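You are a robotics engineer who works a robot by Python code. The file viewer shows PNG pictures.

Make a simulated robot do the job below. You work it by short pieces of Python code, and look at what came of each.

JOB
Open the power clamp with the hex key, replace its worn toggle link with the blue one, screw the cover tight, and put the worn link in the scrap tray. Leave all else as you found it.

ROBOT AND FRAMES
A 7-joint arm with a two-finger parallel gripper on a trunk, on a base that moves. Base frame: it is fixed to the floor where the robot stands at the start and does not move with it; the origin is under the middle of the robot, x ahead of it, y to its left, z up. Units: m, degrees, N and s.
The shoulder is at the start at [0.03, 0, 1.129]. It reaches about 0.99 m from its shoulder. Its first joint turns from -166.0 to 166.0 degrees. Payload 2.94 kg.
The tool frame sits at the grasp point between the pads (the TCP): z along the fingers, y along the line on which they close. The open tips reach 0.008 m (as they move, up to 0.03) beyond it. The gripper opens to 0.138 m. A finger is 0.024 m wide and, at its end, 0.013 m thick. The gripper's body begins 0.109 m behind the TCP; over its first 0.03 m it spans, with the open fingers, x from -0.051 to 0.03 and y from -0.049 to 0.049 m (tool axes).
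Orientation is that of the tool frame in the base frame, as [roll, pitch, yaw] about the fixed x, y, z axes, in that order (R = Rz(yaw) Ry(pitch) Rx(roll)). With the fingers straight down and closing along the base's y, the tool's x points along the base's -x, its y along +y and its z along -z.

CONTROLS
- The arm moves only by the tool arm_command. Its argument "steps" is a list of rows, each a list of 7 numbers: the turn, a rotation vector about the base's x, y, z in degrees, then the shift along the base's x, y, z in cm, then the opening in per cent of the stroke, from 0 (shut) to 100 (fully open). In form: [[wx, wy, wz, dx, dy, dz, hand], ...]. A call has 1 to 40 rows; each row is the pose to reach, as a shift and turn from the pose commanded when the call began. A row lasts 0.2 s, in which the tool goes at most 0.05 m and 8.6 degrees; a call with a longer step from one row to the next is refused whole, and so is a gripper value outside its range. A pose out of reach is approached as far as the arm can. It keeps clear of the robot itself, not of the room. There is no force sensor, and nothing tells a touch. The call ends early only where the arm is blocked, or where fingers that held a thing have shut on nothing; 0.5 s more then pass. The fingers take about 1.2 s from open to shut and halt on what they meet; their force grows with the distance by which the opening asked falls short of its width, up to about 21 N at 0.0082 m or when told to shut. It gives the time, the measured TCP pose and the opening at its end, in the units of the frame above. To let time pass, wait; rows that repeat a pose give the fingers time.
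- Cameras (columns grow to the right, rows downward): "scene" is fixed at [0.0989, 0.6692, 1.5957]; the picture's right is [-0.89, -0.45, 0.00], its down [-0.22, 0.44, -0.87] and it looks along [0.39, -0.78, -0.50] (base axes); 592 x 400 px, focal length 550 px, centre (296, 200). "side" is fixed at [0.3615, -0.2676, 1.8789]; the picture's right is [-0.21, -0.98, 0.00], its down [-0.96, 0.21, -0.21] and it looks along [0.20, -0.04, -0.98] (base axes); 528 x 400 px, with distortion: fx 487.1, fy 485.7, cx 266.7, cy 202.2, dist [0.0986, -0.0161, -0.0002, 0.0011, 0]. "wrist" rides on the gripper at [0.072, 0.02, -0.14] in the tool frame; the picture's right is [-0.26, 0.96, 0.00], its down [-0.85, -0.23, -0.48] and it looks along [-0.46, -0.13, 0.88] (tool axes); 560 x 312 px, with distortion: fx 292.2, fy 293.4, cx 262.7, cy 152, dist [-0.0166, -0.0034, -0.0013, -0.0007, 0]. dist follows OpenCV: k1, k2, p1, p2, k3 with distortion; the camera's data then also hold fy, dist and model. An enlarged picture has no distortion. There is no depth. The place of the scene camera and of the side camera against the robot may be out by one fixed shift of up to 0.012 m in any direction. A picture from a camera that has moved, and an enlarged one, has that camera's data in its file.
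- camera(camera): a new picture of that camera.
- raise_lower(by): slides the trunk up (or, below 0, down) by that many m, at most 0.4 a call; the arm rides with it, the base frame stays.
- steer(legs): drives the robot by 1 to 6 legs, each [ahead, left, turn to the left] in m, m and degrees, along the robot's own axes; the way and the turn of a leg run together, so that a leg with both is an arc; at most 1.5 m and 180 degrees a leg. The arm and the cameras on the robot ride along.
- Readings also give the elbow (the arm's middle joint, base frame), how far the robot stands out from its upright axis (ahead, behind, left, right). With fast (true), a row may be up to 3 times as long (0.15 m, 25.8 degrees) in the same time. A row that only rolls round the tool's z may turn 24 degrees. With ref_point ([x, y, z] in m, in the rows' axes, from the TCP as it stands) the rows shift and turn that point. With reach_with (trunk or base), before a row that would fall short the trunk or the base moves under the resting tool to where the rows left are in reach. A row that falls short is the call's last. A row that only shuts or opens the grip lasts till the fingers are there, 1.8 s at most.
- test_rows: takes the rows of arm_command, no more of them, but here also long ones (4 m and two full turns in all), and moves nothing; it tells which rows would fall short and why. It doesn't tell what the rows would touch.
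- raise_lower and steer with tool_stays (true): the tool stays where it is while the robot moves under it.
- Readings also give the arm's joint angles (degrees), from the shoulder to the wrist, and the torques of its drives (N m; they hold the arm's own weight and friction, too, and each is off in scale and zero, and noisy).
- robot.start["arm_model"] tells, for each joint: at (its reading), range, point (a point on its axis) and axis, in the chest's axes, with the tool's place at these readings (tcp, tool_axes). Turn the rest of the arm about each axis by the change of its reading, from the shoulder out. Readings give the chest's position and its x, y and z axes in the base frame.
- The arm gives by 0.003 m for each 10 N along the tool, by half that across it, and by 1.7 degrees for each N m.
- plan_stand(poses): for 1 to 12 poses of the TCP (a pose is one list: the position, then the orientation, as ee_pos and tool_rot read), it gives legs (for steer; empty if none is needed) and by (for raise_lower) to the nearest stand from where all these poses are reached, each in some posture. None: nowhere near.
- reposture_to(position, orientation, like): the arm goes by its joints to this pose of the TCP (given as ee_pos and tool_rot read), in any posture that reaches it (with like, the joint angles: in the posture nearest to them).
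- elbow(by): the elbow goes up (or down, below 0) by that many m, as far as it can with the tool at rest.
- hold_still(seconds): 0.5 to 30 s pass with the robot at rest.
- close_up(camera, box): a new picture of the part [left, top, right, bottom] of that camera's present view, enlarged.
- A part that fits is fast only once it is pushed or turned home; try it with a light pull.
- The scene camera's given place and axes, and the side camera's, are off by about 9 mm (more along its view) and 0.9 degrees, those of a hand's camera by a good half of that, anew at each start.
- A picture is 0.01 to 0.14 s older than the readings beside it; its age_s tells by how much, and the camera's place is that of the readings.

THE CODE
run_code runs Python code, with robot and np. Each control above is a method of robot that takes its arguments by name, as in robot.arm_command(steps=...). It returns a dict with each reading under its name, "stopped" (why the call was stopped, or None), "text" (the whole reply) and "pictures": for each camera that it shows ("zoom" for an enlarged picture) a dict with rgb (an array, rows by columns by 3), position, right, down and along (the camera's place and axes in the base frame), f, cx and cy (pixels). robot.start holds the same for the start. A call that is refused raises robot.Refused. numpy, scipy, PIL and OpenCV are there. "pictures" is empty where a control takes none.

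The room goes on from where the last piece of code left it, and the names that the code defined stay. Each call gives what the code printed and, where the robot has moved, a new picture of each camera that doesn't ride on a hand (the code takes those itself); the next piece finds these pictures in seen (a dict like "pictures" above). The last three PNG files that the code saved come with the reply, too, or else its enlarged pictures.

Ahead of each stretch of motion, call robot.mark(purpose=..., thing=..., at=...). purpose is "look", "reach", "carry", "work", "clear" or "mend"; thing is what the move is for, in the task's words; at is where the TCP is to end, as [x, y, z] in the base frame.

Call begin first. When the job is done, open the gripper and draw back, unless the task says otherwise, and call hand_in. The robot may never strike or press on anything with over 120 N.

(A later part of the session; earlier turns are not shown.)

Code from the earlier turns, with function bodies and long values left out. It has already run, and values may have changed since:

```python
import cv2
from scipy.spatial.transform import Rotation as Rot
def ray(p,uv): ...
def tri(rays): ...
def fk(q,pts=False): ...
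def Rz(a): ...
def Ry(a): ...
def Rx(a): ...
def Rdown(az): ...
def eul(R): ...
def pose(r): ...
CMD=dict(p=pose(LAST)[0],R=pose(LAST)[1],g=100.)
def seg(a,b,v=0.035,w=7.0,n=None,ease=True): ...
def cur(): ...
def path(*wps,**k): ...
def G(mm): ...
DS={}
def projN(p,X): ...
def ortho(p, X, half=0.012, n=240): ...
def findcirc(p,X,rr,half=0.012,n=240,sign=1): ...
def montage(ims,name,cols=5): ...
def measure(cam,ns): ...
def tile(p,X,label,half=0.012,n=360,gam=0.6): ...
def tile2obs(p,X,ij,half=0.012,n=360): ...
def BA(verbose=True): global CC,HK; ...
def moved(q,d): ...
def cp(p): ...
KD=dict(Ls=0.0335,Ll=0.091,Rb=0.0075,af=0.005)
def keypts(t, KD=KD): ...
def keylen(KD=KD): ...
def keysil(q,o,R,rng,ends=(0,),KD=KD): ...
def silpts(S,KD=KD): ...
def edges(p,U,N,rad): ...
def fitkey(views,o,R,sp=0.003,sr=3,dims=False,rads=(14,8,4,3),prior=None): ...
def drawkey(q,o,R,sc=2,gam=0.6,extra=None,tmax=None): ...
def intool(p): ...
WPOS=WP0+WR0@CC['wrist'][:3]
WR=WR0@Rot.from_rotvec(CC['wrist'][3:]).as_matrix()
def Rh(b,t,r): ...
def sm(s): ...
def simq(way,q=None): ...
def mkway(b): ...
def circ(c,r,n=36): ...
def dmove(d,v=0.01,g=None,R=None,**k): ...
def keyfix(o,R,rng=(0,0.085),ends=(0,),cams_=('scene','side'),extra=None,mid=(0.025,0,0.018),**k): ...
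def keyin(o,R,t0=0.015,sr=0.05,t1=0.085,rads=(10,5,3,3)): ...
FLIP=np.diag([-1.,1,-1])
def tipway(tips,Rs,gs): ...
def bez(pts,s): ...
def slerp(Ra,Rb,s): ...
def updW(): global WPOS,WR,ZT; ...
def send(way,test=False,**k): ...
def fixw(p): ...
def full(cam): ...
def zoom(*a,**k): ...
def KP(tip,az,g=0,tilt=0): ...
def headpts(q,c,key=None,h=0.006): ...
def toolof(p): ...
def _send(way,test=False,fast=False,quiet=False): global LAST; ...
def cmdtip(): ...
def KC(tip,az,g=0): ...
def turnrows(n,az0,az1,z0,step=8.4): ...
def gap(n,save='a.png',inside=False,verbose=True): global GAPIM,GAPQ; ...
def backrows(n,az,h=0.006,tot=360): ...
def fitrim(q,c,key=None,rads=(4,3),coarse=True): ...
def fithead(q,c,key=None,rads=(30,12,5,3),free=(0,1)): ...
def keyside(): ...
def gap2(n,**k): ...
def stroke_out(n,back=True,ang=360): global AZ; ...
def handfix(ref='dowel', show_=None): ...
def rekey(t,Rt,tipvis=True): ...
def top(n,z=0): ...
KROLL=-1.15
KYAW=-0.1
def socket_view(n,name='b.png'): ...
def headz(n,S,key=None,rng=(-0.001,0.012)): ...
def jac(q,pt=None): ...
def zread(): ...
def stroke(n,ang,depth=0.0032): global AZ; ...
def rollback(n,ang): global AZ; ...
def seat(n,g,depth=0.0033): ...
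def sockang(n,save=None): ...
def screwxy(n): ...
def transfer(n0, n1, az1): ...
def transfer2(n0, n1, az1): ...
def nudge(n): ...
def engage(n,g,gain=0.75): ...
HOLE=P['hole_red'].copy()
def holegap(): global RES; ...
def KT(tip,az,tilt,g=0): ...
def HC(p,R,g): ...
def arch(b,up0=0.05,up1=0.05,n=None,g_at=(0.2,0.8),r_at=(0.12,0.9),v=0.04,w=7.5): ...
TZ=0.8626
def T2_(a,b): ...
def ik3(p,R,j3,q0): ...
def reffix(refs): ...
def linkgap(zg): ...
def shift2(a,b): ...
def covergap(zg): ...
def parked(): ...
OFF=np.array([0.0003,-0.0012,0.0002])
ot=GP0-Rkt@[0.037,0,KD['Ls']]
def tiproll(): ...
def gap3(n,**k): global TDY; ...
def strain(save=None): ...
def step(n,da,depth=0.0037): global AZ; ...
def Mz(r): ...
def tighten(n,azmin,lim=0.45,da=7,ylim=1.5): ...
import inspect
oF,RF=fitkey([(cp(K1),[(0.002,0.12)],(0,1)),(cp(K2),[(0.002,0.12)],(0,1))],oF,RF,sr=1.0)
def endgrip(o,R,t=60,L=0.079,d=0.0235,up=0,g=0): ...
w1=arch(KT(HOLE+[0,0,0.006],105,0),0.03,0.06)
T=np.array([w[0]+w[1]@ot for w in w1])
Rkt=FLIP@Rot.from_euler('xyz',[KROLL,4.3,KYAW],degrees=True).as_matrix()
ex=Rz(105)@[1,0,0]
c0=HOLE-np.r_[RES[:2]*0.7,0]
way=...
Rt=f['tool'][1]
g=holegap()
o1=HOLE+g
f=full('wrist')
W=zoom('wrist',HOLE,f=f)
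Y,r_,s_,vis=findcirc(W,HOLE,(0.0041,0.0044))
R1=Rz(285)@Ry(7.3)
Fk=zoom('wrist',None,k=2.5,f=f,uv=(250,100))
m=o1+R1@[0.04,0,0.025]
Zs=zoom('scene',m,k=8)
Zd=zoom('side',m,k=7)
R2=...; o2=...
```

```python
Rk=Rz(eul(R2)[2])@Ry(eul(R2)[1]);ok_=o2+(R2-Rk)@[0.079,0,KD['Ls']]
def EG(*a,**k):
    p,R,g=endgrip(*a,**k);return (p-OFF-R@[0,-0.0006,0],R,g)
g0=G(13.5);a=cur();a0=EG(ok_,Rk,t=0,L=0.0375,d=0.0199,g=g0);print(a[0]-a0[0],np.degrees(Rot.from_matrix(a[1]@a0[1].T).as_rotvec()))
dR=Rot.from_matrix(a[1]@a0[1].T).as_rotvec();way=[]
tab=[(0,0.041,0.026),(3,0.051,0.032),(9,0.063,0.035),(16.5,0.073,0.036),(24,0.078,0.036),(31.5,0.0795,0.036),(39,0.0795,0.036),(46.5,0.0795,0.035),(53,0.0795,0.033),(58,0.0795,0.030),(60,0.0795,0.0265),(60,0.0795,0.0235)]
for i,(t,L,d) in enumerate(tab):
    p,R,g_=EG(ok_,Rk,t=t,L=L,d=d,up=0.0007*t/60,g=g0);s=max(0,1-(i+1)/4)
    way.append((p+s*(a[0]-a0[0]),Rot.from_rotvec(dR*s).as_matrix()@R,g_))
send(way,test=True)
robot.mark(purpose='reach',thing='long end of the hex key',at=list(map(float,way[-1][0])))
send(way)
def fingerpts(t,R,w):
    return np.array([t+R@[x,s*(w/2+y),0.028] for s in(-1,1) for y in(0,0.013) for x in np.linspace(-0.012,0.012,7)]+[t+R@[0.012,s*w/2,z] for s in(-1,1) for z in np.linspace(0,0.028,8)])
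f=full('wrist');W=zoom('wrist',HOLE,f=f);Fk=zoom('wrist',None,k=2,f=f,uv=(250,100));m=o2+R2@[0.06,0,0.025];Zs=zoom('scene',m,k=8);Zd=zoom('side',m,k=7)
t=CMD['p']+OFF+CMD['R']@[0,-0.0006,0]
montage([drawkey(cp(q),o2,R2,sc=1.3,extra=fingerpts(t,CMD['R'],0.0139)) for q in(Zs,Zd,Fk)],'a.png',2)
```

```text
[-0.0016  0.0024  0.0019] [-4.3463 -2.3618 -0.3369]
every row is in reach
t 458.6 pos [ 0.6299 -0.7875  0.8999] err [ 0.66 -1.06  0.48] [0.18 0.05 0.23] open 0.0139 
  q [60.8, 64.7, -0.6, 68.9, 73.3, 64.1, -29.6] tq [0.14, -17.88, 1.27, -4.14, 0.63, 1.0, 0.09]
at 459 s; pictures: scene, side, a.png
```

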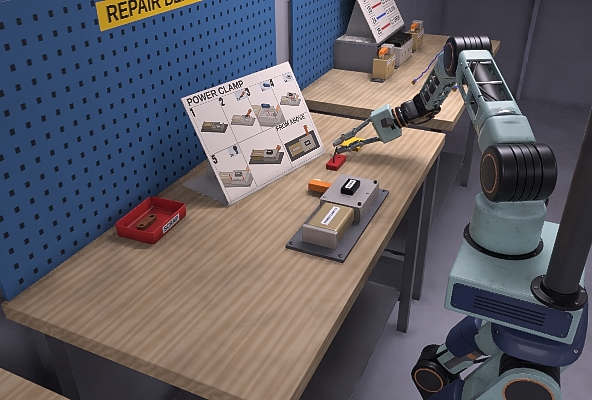

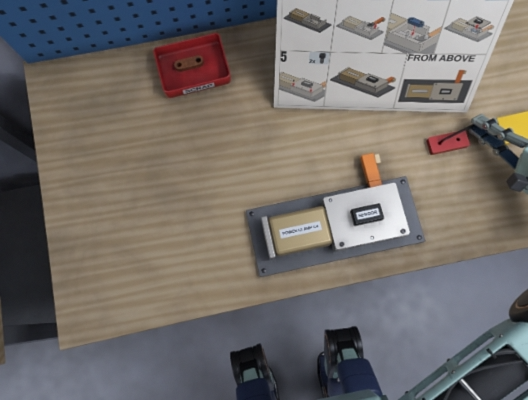

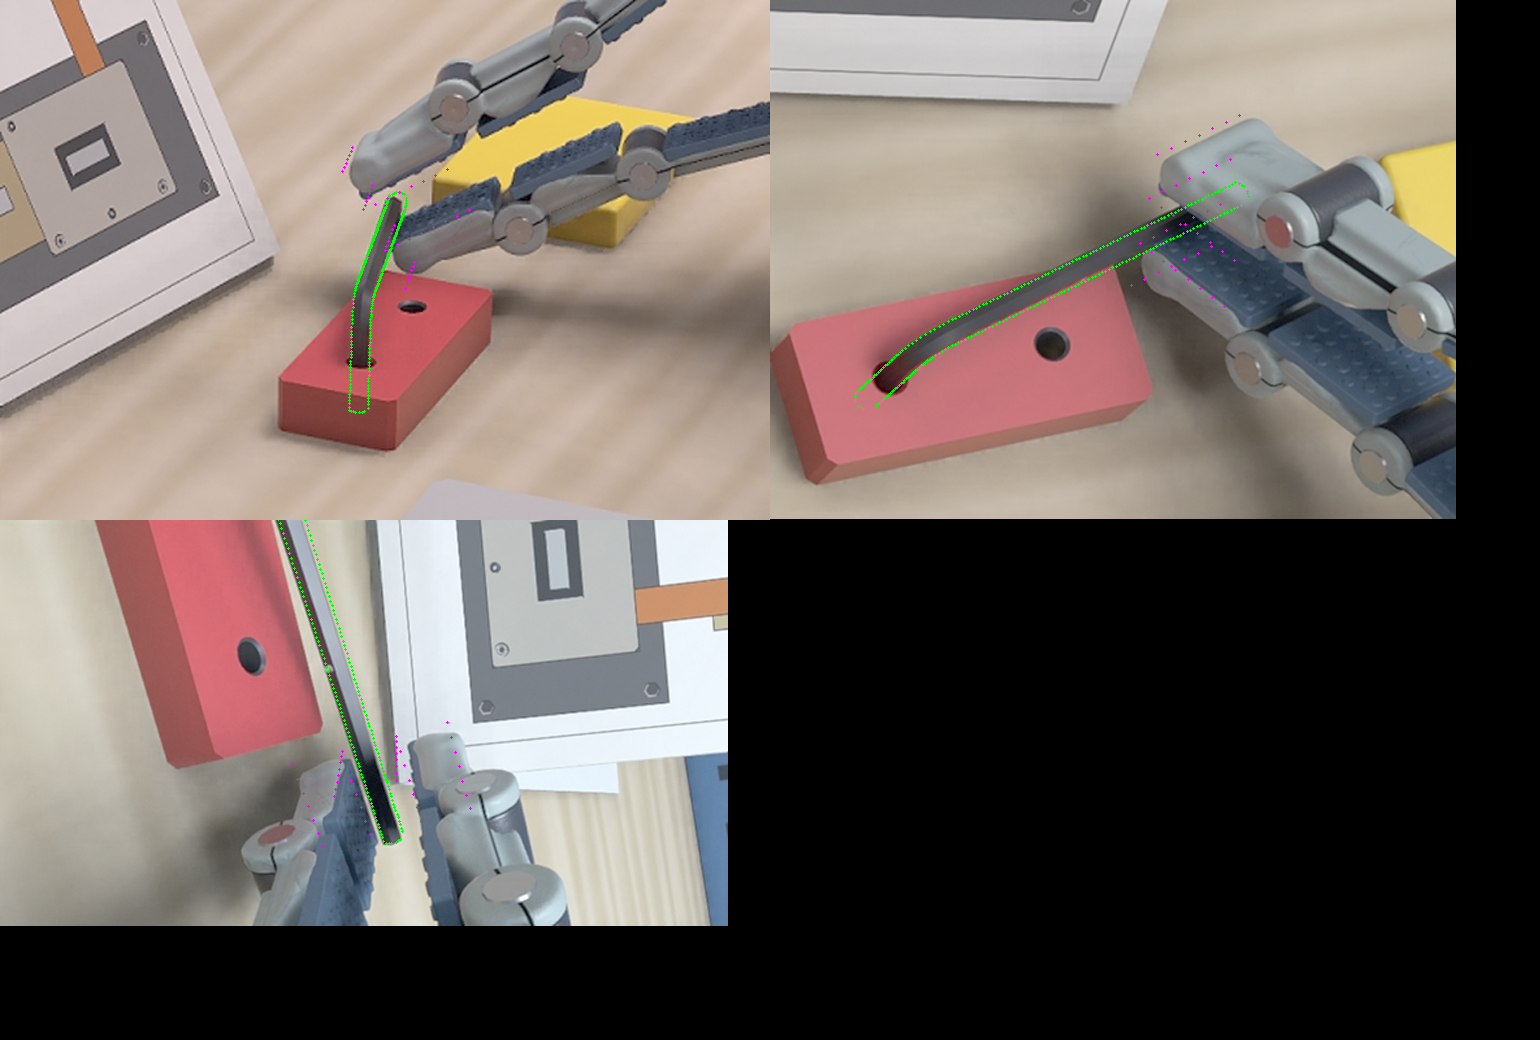

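```python
m=o2+R2@[0.075,0,KD['Ls']];Zs=zoom('scene',m,k=14);Zd=zoom('side',m,k=12);Fk=zoom('wrist',m,k=5)
qw=intool(Fk);qw['position']=t+CMD['R']@(WPOS-[0,0.001,0]);qw['right'],qw['down'],qw['along']=(CMD['R']@WR).T
montage([drawkey(q,o2,R2,sc=1.3,extra=fingerpts(t,CMD['R'],0.0139)) for q in(cp(Zs),cp(Zd),qw)],'a.png',2)
```

```text
at 459 s; pictures: a.png
```

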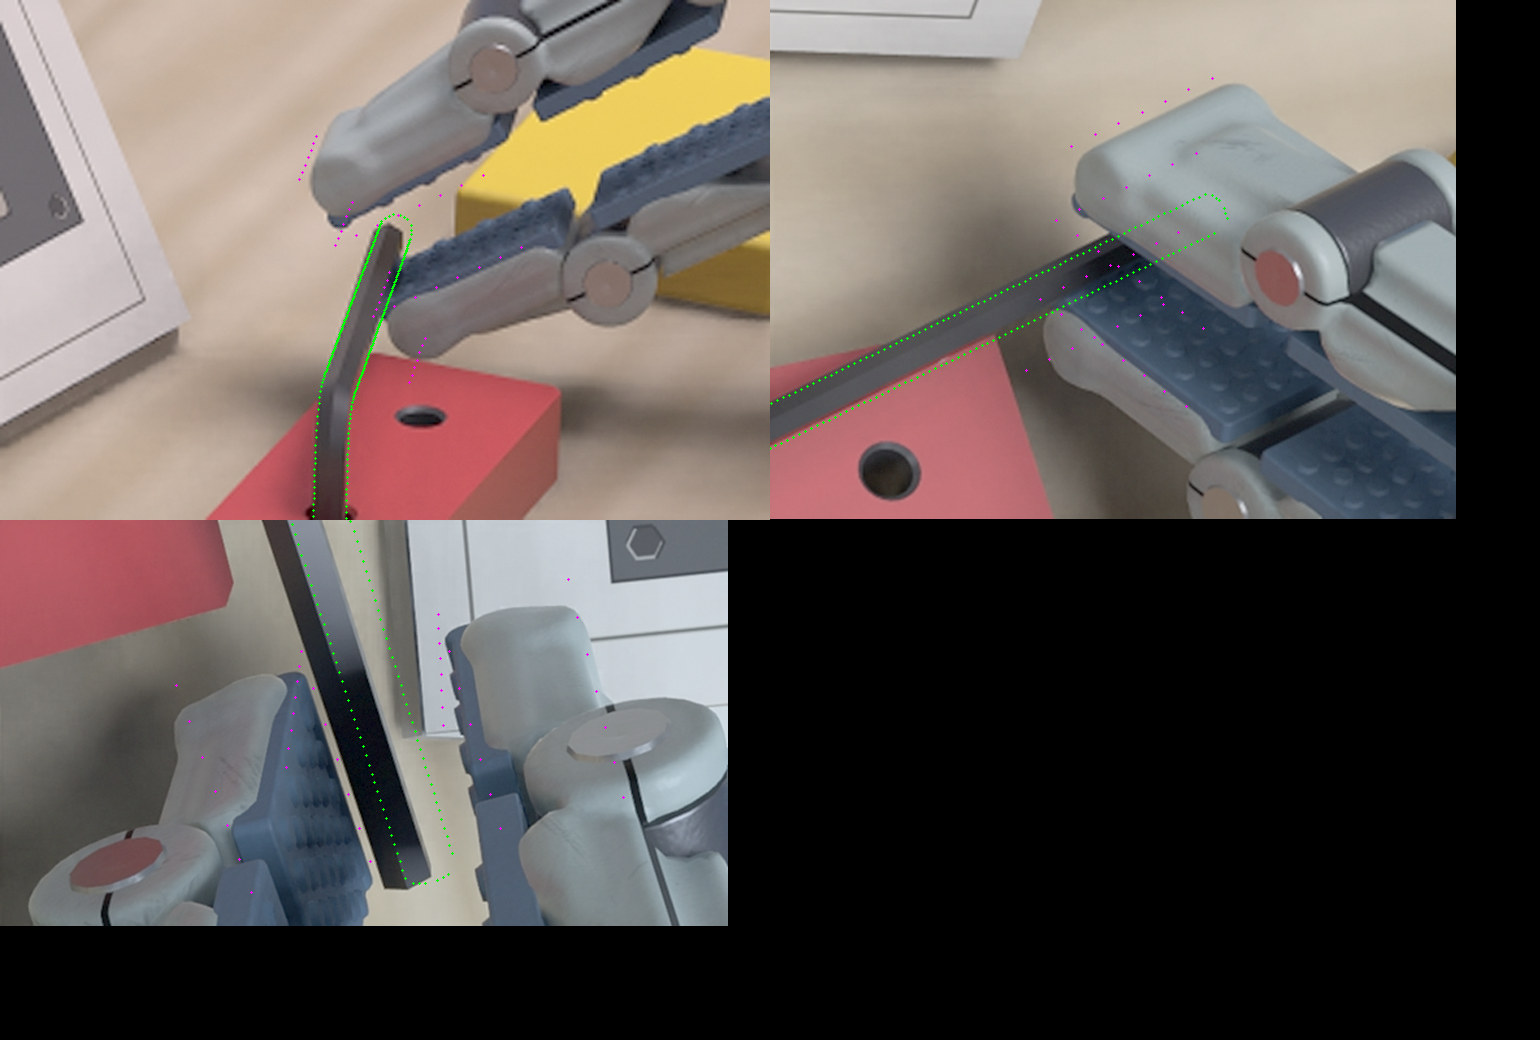

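```python
p=CMD['p']+CMD['R']@[0,-0.0017,0.0018]
robot.mark(purpose='reach',thing='long end of the hex key',at=list(map(float,p)))
send([(p,CMD['R'],g0),(p,CMD['R'],0)])
def keynow(o,R,t0=0.02,side=True,kz=9,sr=1.5,sp=0.002):
    m=o+R@[0.05,0,0.025];Zs=zoom('scene',m,k=kz);Zd=zoom('side',m,k=7)
    V=[(cp(Zs),[(t0,0.09)],(0,) if t0<0.005 else ())]+([(cp(Zd),[(t0+0.004,0.088)],())] if side else [])
    o,R=fitkey(V,o,R,sp=sp,sr=sr,rads=(12,8,4,3));return o,R,Zs,Zd
o3,R3,Zs,Zd=keynow(o2,R2,sp=0.0003)
Fk=zoom('wrist',None,k=1.7,uv=(240,85));t=CMD['p']+OFF
print((o3-HOLE)*1000,eul(R3),'in tool',CMD['R'].T@(o3+R3@[0.0795,0,KD['Ls']]-t),np.degrees(Rot.from_matrix(endgrip(o3,R3)[1].T@CMD['R']).as_rotvec()))
montage([drawkey(cp(q),o3,R3,sc=1.3,extra=fingerpts(t,CMD['R'],0.005)) for q in(Zs,Zd,Fk)],'a.png',2)
```

```text
t 459.2 pos [ 0.6291 -0.7859  0.8965] err [-0.75  0.1  -0.57] [ 0.18  0.05 -0.17] open 0.0053 
  q [60.9, 64.5, -0.4, 69.8, 73.8, 63.4, -30.2] tq [0.17, -17.35, 1.12, -4.26, 0.67, 1.06, 0.07]
keyfit rms 0.74 [140, 124]
[ -0.1068   0.8428 -13.9394] [ -3.7595   8.3248 -74.639 ] in tool [-0.001  -0.0004  0.0243] [-3.7711 -1.0357 -1.4918]
at 459 s; pictures: scene, side, a.png
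```

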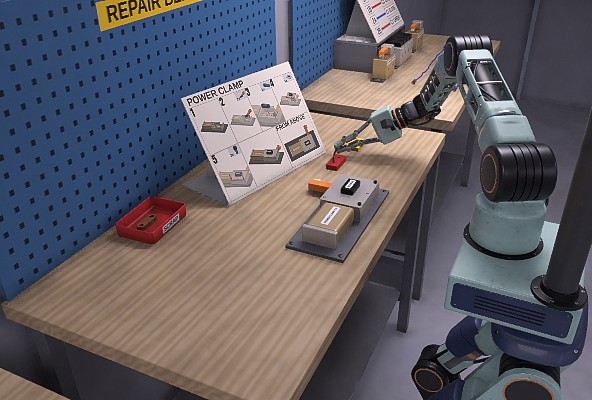

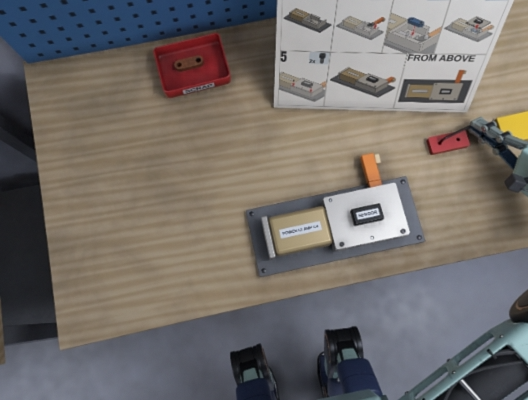

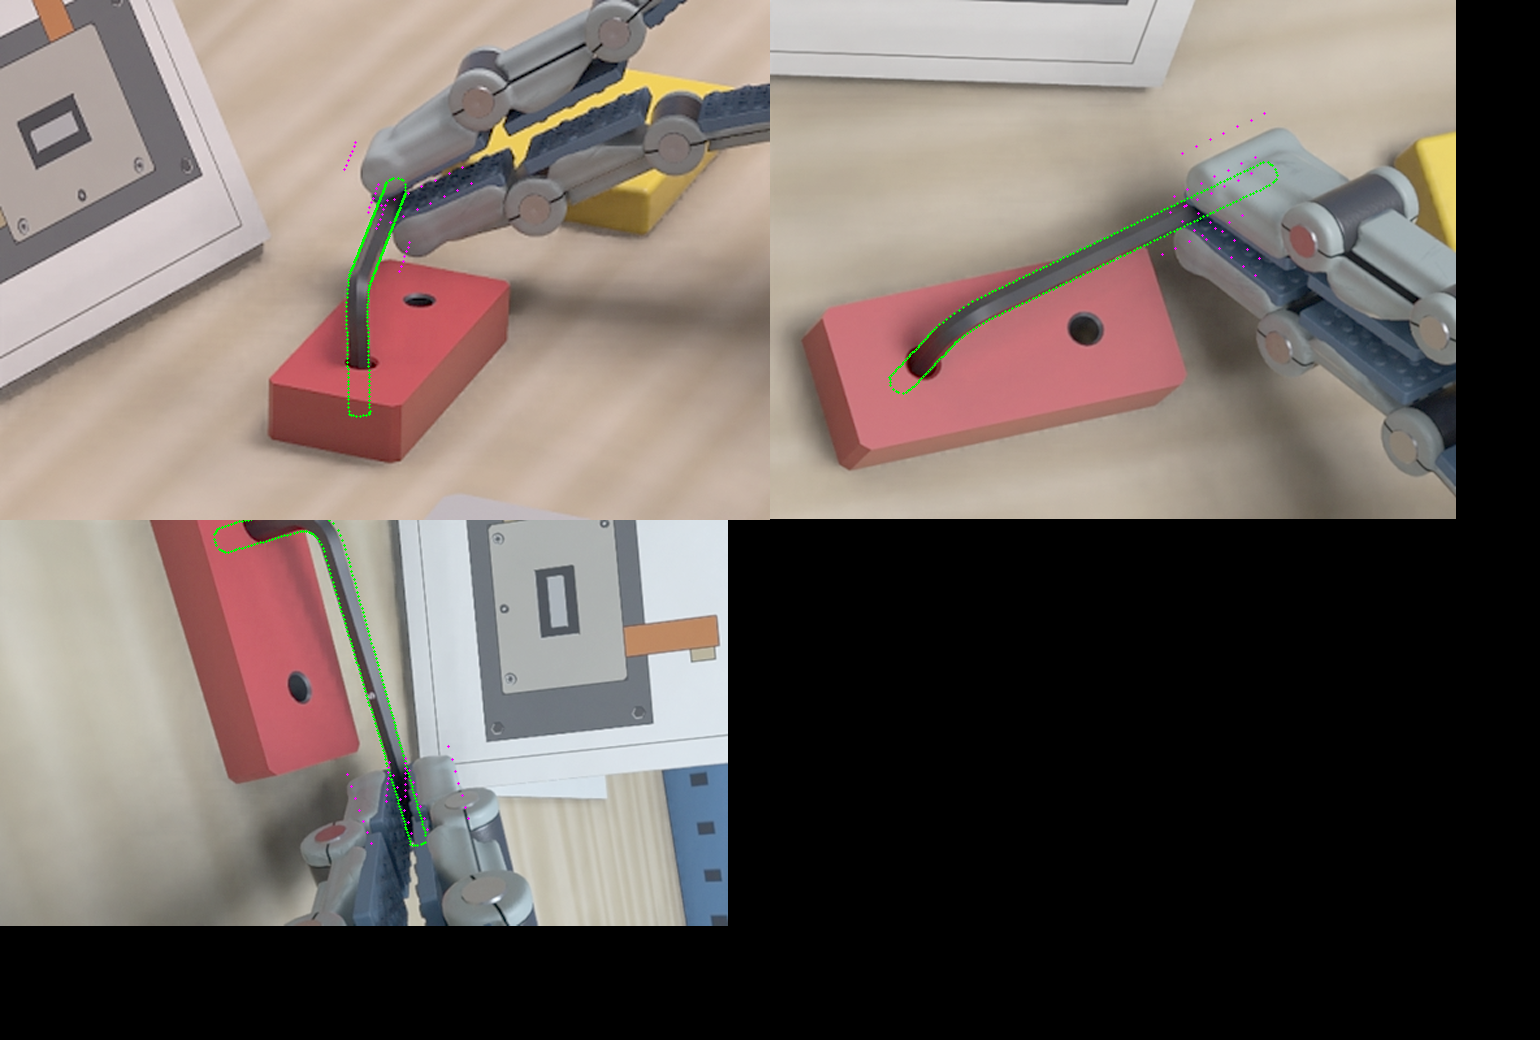

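```python
m=o3+R3@[0.072,0,KD['Ls']];Zs=zoom('scene',m,k=22);Zd=zoom('side',m,k=16);Fk=zoom('wrist',m,k=6)
montage([drawkey(cp(q),o3,R3,sc=1.3,gam=0.45) for q in(Zs,Zd,Fk)]+[cv2.resize((255*(Zs['rgb']/255.)**0.5).astype(np.uint8),None,fx=1.3,fy=1.3,interpolation=cv2.INTER_CUBIC)],'a.png',2)
```

```text
at 459 s; pictures: a.png
```

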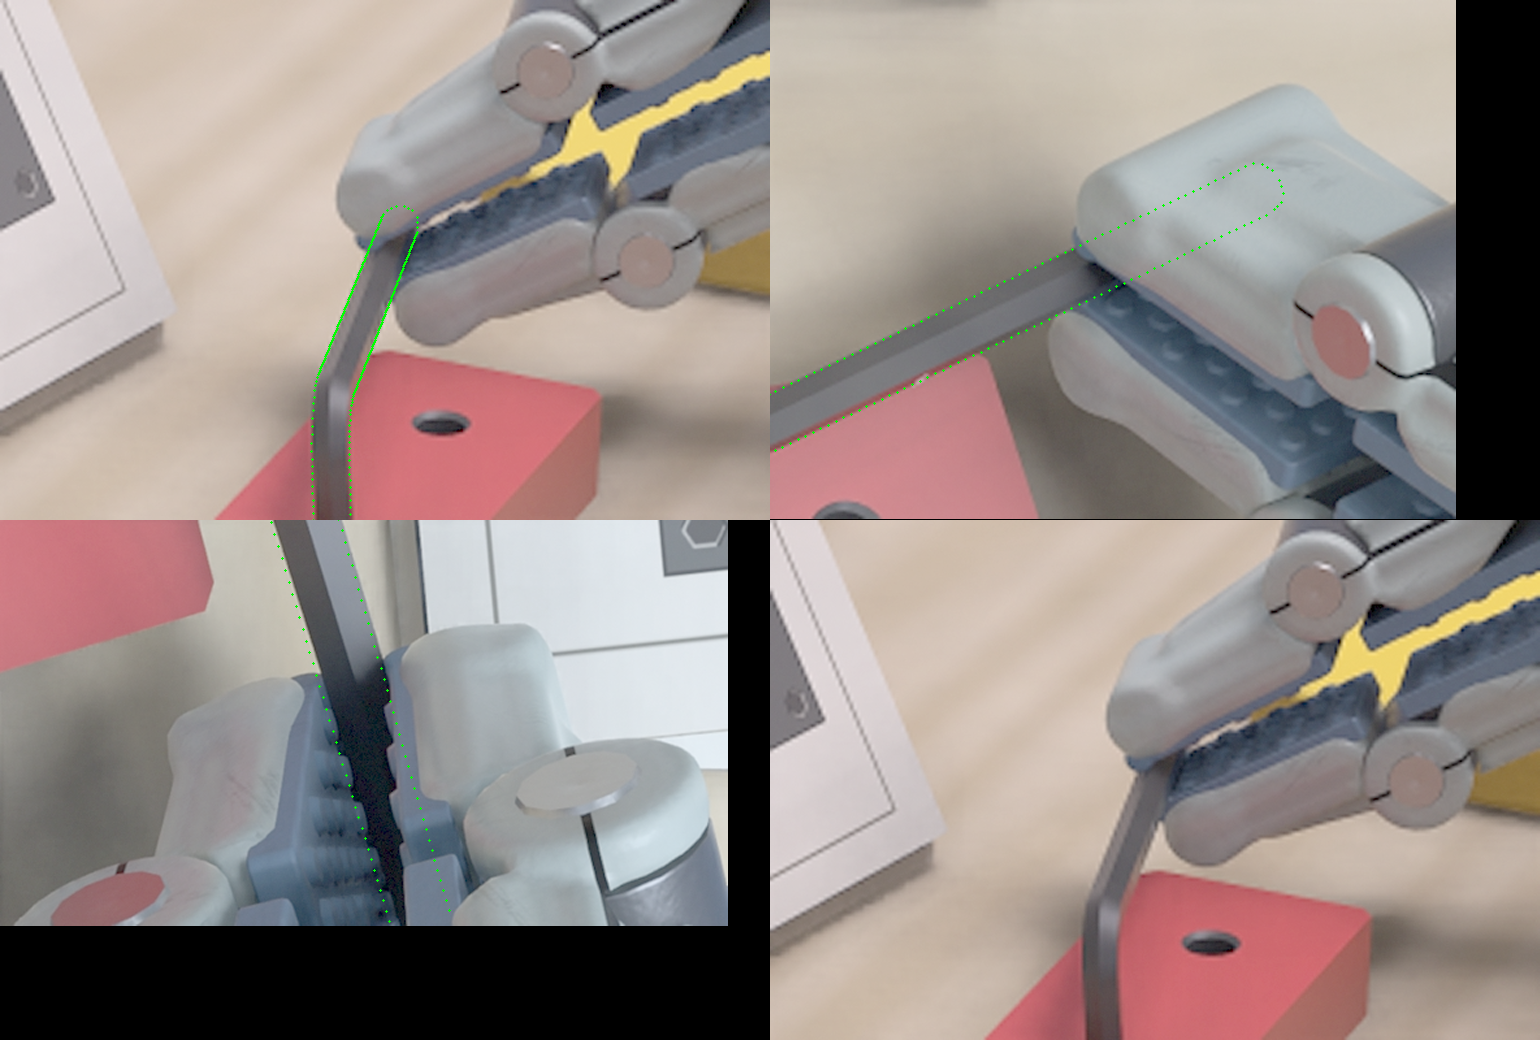

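```python
p0=CMD['p'].copy();p=p0+CMD['R']@[0,0.0008,0.0026]
robot.mark(purpose='mend',thing='deeper grip on the long end of the hex key',at=list(map(float,p)))
send([(p0,CMD['R'],G(12.5)),(p,CMD['R'],G(12.5)),(p,CMD['R'],0)])
o3,R3,Zs,Zd=keynow(o3,R3,sp=0.0003);t=CMD['p']+OFF
print((o3-HOLE)*1000,eul(R3),'in tool',CMD['R'].T@(o3+R3@[0.0795,0,KD['Ls']]-t),np.degrees(Rot.from_matrix(endgrip(o3,R3)[1].T@CMD['R']).as_rotvec()))
m=o3+R3@[0.072,0,KD['Ls']];Zs2=zoom('scene',m,k=22);Zd2=zoom('side',m,k=16)
montage([drawkey(cp(q),o3,R3,sc=1.3,gam=0.45) for q in(Zs2,Zd2,Zs,Zd)],'a.png',2)
```

```text
t 460.4 pos [ 0.6325 -0.7851  0.8952] err [ 0.11  0.13 -1.26] [ 0.18  0.05 -0.17] open 0.0053 
  q [60.6, 64.7, -0.3, 69.7, 73.9, 63.1, -30.2] tq [0.23, -18.23, 1.59, -3.63, 0.66, 1.12, 0.03]
keyfit rms 0.53 [138, 118]
[ -0.1169   0.8026 -13.6176] [ -3.4668   8.3689 -73.2433] in tool [-0.001  -0.0001  0.0231] [-3.659  -2.2324 -0.8038]
at 460 s; pictures: scene, side, a.png
```

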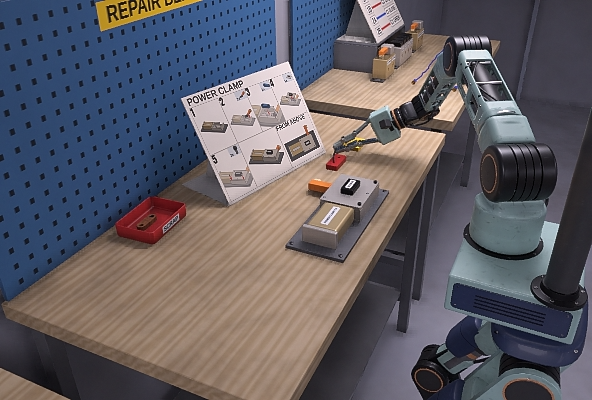

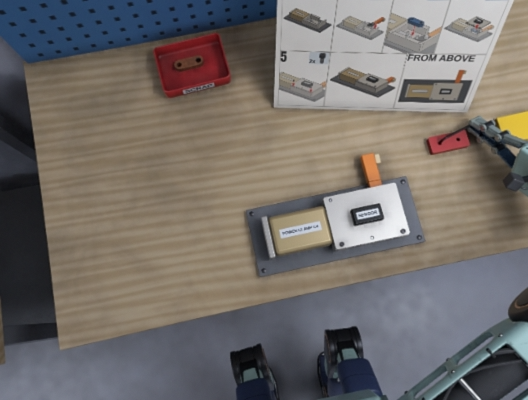

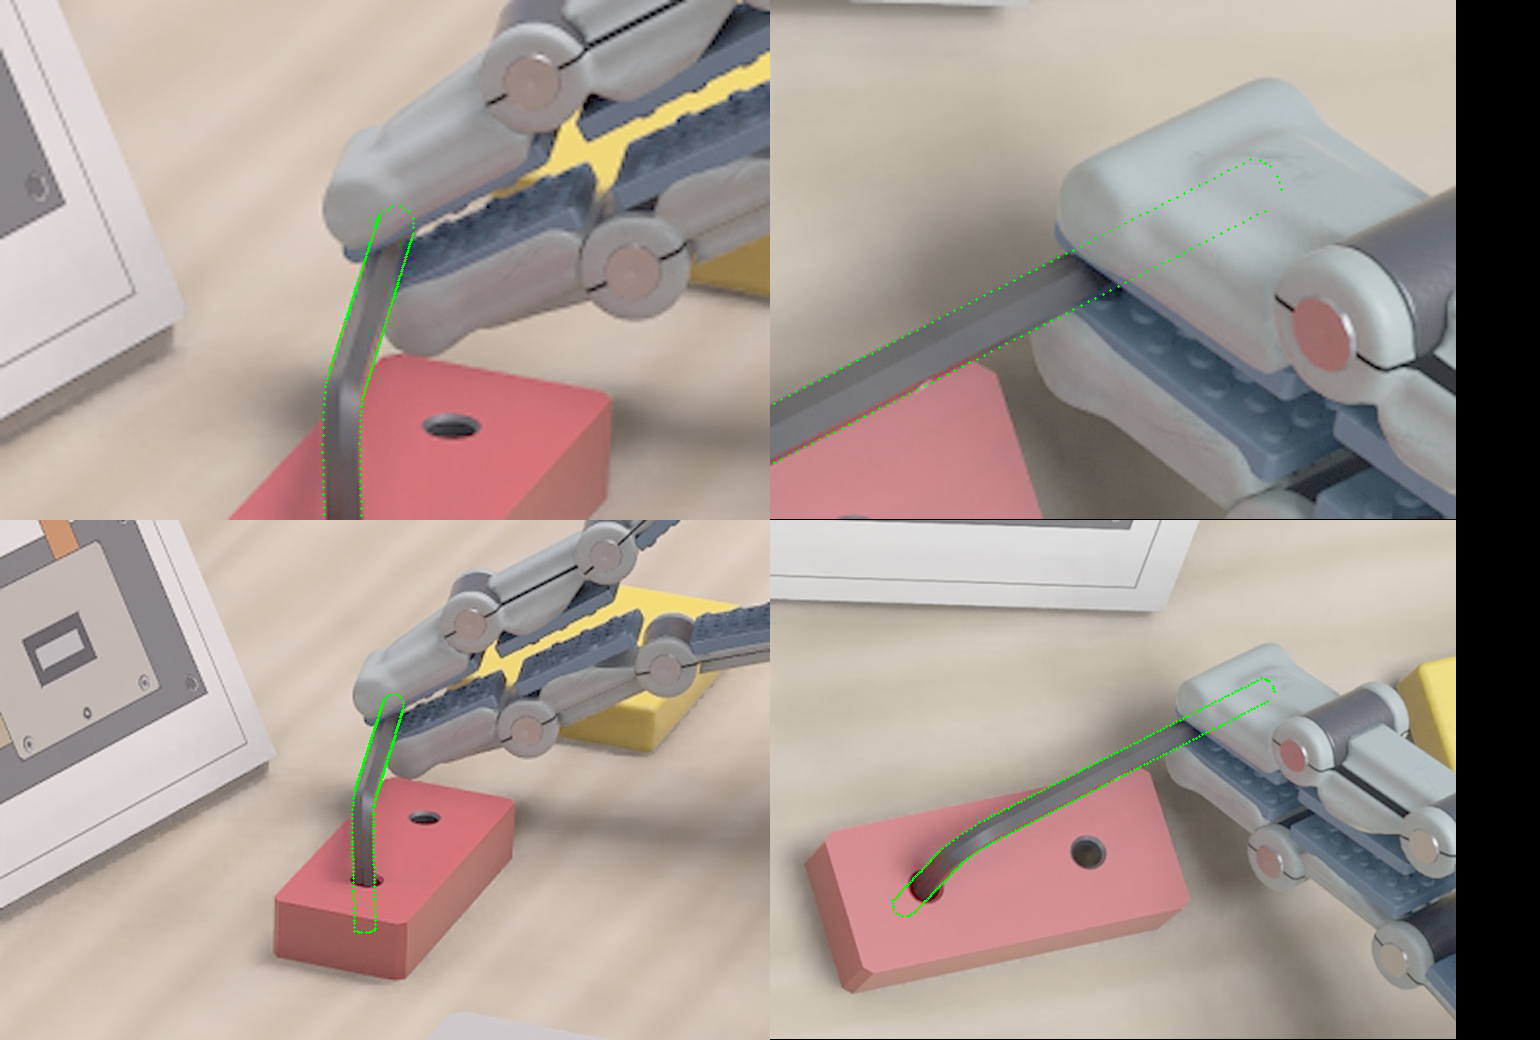

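```python
oT=CMD['R'].T@(o3-CMD['p']);RT=CMD['R'].T@R3
def HK(o,R,g=0):
    Rt=R@RT.T;return (o-Rt@oT,Rt,g)
yaw=eul(R3)[2];E=lambda r,p: Rot.from_euler('xyz',[r,p,yaw],degrees=True).as_matrix()
up=[HK(HOLE+[0,dy,z],E(r,p_)) for dy,z,r,p_ in((0.0004,-0.0115,-1.5,4),(0.0001,-0.007,-0.3,1),(0,-0.001,0,0),(0,0.008,0,0))]
RF0=Rz(0.45)@np.array([[0,0,-1.],[1,0,0],[0,-1,0]]);oF0=np.array([0.6456,-0.8969,0.8777])
a=up[-1];b=HK(oF0+[0,0,0.008],RF0);N=26;way=list(up)
for i in range(1,N+1):
    u=i/N;s=np.interp(u,[0,1/N,2/N,1-3/N,1-2/N,1-1/N,1],[0,0.012,0.042,0.958,0.988,1,1])
    way.append((a[0]+(b[0]-a[0])*sm(s)+[0,0,0.072*np.sin(np.pi*u)],slerp(a[1],b[1],s),0))
KP_=np.array([[0,0,0],[0,0,KD['Ls']],[0.092,0,KD['Ls']]])
for w in way[3::2]:
    X=w[0]+(oT+KP_@RT.T)@w[1].T;print(w[0].round(3),'key',X[0].round(3),X[1].round(3),'cam',(w[0]+w[1]@[0.11,0.03,-0.13]).round(3))
print(max(np.degrees(Rot.from_matrix(way[i+1][1]@way[i][1].T).magnitude()) for i in range(len(way)-1)))
print(simq(way)[3::4].round(0));send(way,test=True)
```

```text
[ 0.628 -0.781  0.929] key [ 0.626 -0.702  0.886] [ 0.626 -0.702  0.919] cam [ 0.499 -0.7    1.01 ]
[ 0.628 -0.782  0.946] key [ 0.62  -0.707  0.896] [ 0.619 -0.704  0.929] cam [ 0.491 -0.705  1.018]
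[ 0.627 -0.783  0.961] key [ 0.608 -0.721  0.898] [ 0.605 -0.713  0.93 ] cam [ 0.476 -0.721  1.017]
[ 0.625 -0.786  0.974] key [ 0.598 -0.741  0.901] [ 0.593 -0.727  0.931] cam [ 0.463 -0.744  1.016]
[ 0.623 -0.79   0.983] key [ 0.591 -0.764  0.903] [ 0.582 -0.747  0.93 ] cam [ 0.454 -0.771  1.015]
[ 0.619 -0.795  0.988] key [ 0.587 -0.789  0.904] [ 0.574 -0.769  0.928] cam [ 0.449 -0.801  1.014]
[ 0.616 -0.8    0.99 ] key [ 0.587 -0.815  0.906] [ 0.57  -0.794  0.925] cam [ 0.448 -0.832  1.015]
[ 0.613 -0.805  0.987] key [ 0.59  -0.84   0.907] [ 0.569 -0.819  0.921] cam [ 0.452 -0.862  1.015]
[ 0.609 -0.81   0.98 ] key [ 0.597 -0.862  0.907] [ 0.572 -0.843  0.918] cam [ 0.46  -0.889  1.017]
[ 0.606 -0.814  0.969] key [ 0.607 -0.879  0.907] [ 0.578 -0.864  0.914] cam [ 0.472 -0.912  1.018]
[ 0.604 -0.818  0.956] key [ 0.618 -0.892  0.906] [ 0.587 -0.881  0.91 ] cam [ 0.487 -0.928  1.02 ]
[ 0.603 -0.82   0.94 ] key [ 0.632 -0.898  0.905] [ 0.599 -0.892  0.906] cam [ 0.504 -0.936  1.022]
[ 0.602 -0.821  0.924] key [ 0.644 -0.897  0.901] [ 0.611 -0.897  0.901] cam [ 0.519 -0.937  1.021]
[ 0.602 -0.821  0.906] key [ 0.646 -0.897  0.886] [ 0.612 -0.897  0.886] cam [ 0.522 -0.937  1.006]
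7.349326840288816
[[  63.   59.    2.   78.   79.   60.  -43.]
 [  62.   59.    1.   69.   69.   68.  -52.]
 [  61.   62.   -1.   55.   58.   76.  -66.]
 [  59.   64.   -3.   44.   49.   82.  -84.]
 [  57.   64.   -4.   42.   41.   80. -108.]
 [  55.   59.   -3.   52.   34.   68. -135.]
 [  54.   54.    0.   66.   30.   51. -162.]]
every row is in reach
at 460 s; pictures: scene, side
```

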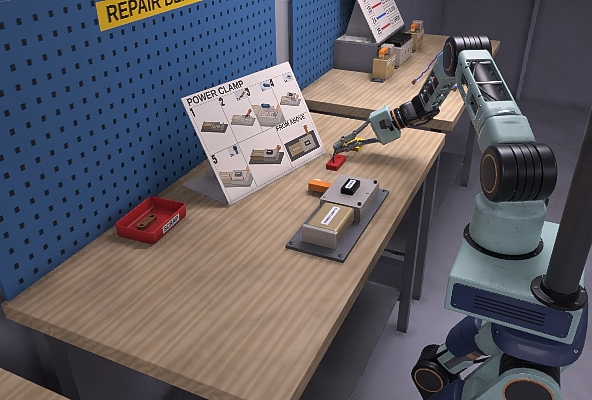

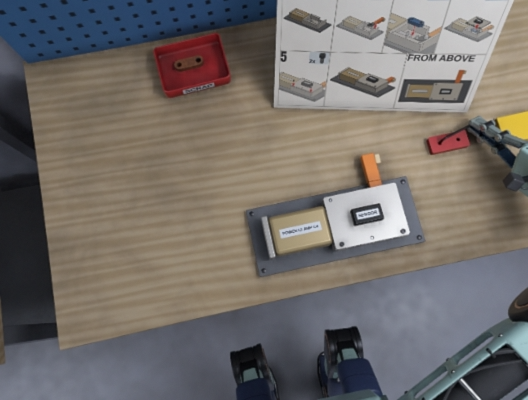

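```python
robot.mark(purpose='carry',thing='hex key back to its yellow block',at=list(map(float,HK(oF0,RF0)[0])))
send(way)
o4=CMD['p']+CMD['R']@oT;R4=CMD['R']@RT
m=o4+R4@[0.04,0,0.025];Zs=zoom('scene',m,k=9);Zd=zoom('side',m,k=7);Fk=zoom('wrist',None,k=1.6,uv=(240,90))
montage([drawkey(cp(q),o4,R4,sc=1.3) for q in(Zs,Zd,Fk)],'a.png',2)
```

```text
t 466.9 pos [ 0.6002 -0.8195  0.9068] err [-1.8   1.29  0.51] [-0.09  0.16 -0.21] open 0.0053 
  q [54.3, 54.5, 1.2, 67.9, 29.5, 47.5, -164.0] tq [-0.19, -17.89, 0.52, -4.55, 0.25, -0.26, 0.05]
at 467 s; pictures: scene, side, a.png
```

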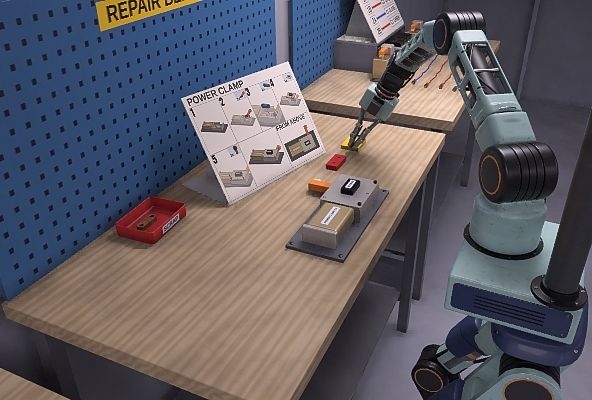

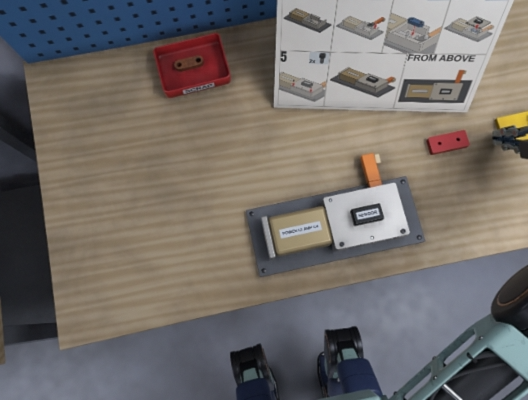

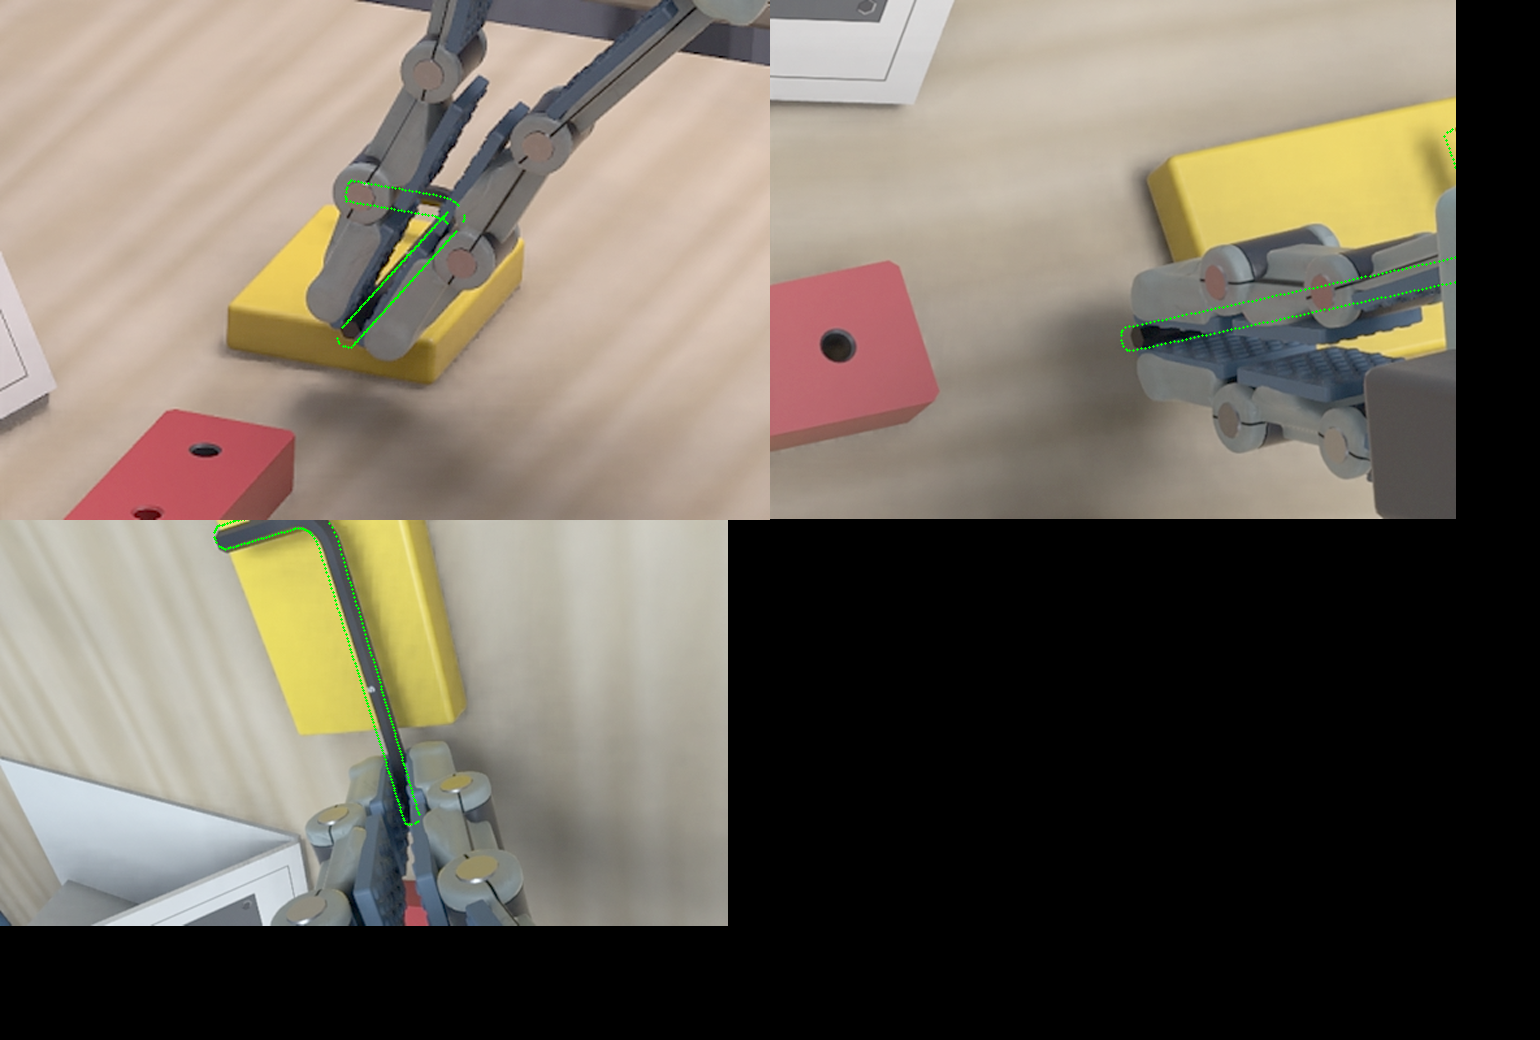

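```python
e4=o4+R4@[KD['Ll'],0,KD['Ls']];Zs=zoom('scene',e4+[0,-0.03,0],k=20);Zd=zoom('side',e4,k=20);f=full('wrist');Fk=zoom('wrist',None,k=2,f=f,uv=(235,78))
ims=[drawkey(cp(q),o4,R4,sc=1.5,gam=0.4) for q in(Zs,Zd,Fk)]
montage(ims,'a.png',2)
print(projN(cp(Zs),e4)*1.5,projN(cp(Zd),e4)*1.5); print(zread(),CMD['p'])
```

```text
[362.5925 388.7914] [397.0076 299.6557]
0.9070987688601815 [ 0.602  -0.8208  0.9063]
at 467 s; pictures: a.png
```

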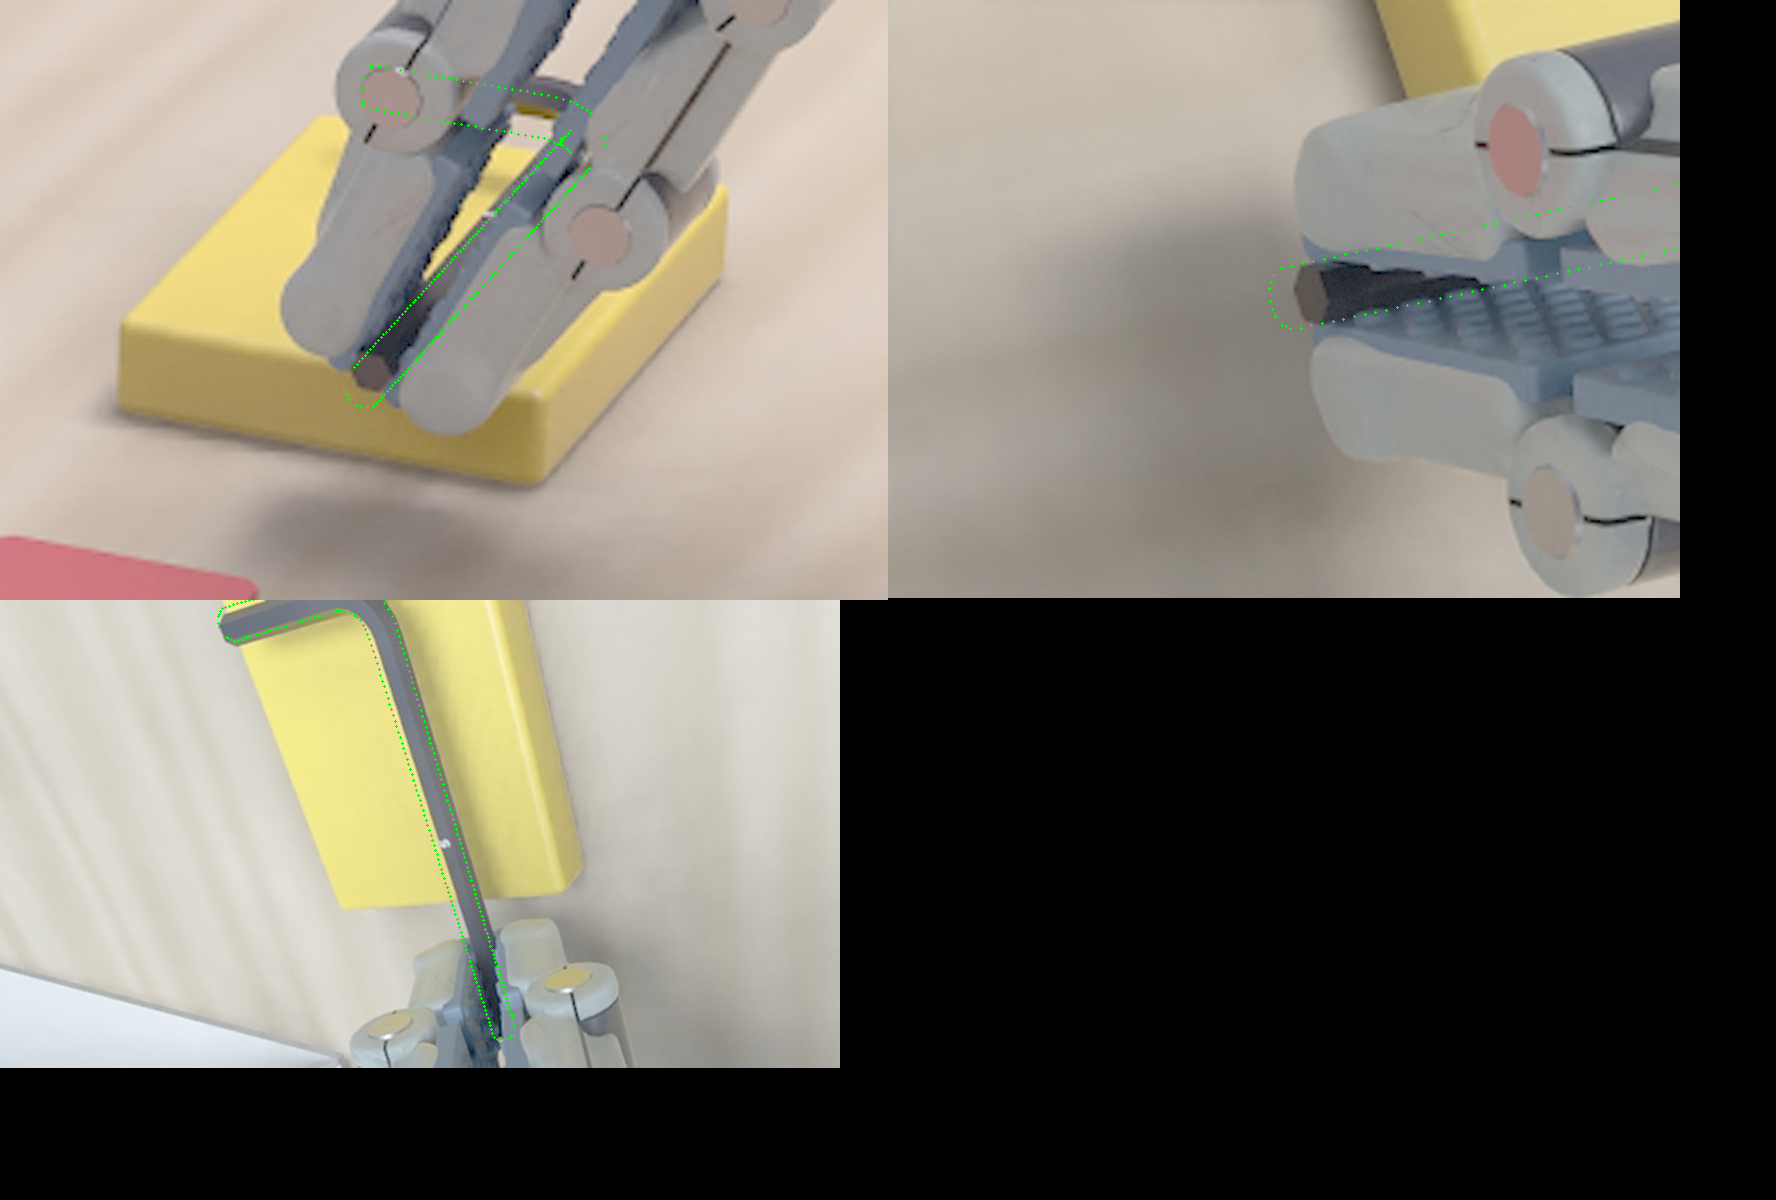

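```python
X,err=tri([ray(cp(Zs),372/1.5,374/1.5),ray(cp(Zd),423/1.5,293/1.5)]) if len(inspect.signature(ray).parameters)==3 else tri([ray(cp(Zs),(372/1.5,374/1.5)),ray(cp(Zd),(423/1.5,293/1.5))])
eF=oF+RF@[KD['Ll'],0,KD['Ls']];print(X,err,(X-e4)*1000,'as found',eF,(X-eF)*1000)
```

```text
[ 0.6115 -0.8069  0.8871] [0.14, 0.14] [-0.2973 -1.7442  1.4153] as found [ 0.6118 -0.8051  0.878 ] [-0.3512 -1.7741  9.084 ]
at 467 s; pictures: none, as the robot has not moved
```

```python
c=CMD['p'].copy();way=[(c+[0.0003*a,0.003*a,-0.0091*s],CMD['R'],0) for a,s in((0.8,0.35),(1,0.72),(1,1))]
robot.mark(purpose='carry',thing='hex key back to its yellow block',at=list(map(float,way[-1][0])))
send(way)
Zs=zoom('scene',eF+[0,-0.03,0],k=20);Zd=zoom('side',eF,k=20);Fk=zoom('wrist',None,k=2,uv=(235,78))
montage([drawkey(cp(q),oF,RF,sc=1.5,gam=0.5) for q in(Zs,Zd,Fk)],'a.png',2)
```

```text
t 467.8 pos [ 0.6018 -0.8169  0.8968] err [-0.5   0.89 -0.39] [-0.09  0.16 -0.21] open 0.0053 
  q [54.2, 55.2, 1.5, 68.3, 29.6, 46.4, -164.3] tq [-0.08, -17.99, 0.91, -4.35, 0.22, -0.13, 0.06]
at 468 s; pictures: scene, side, a.png
```

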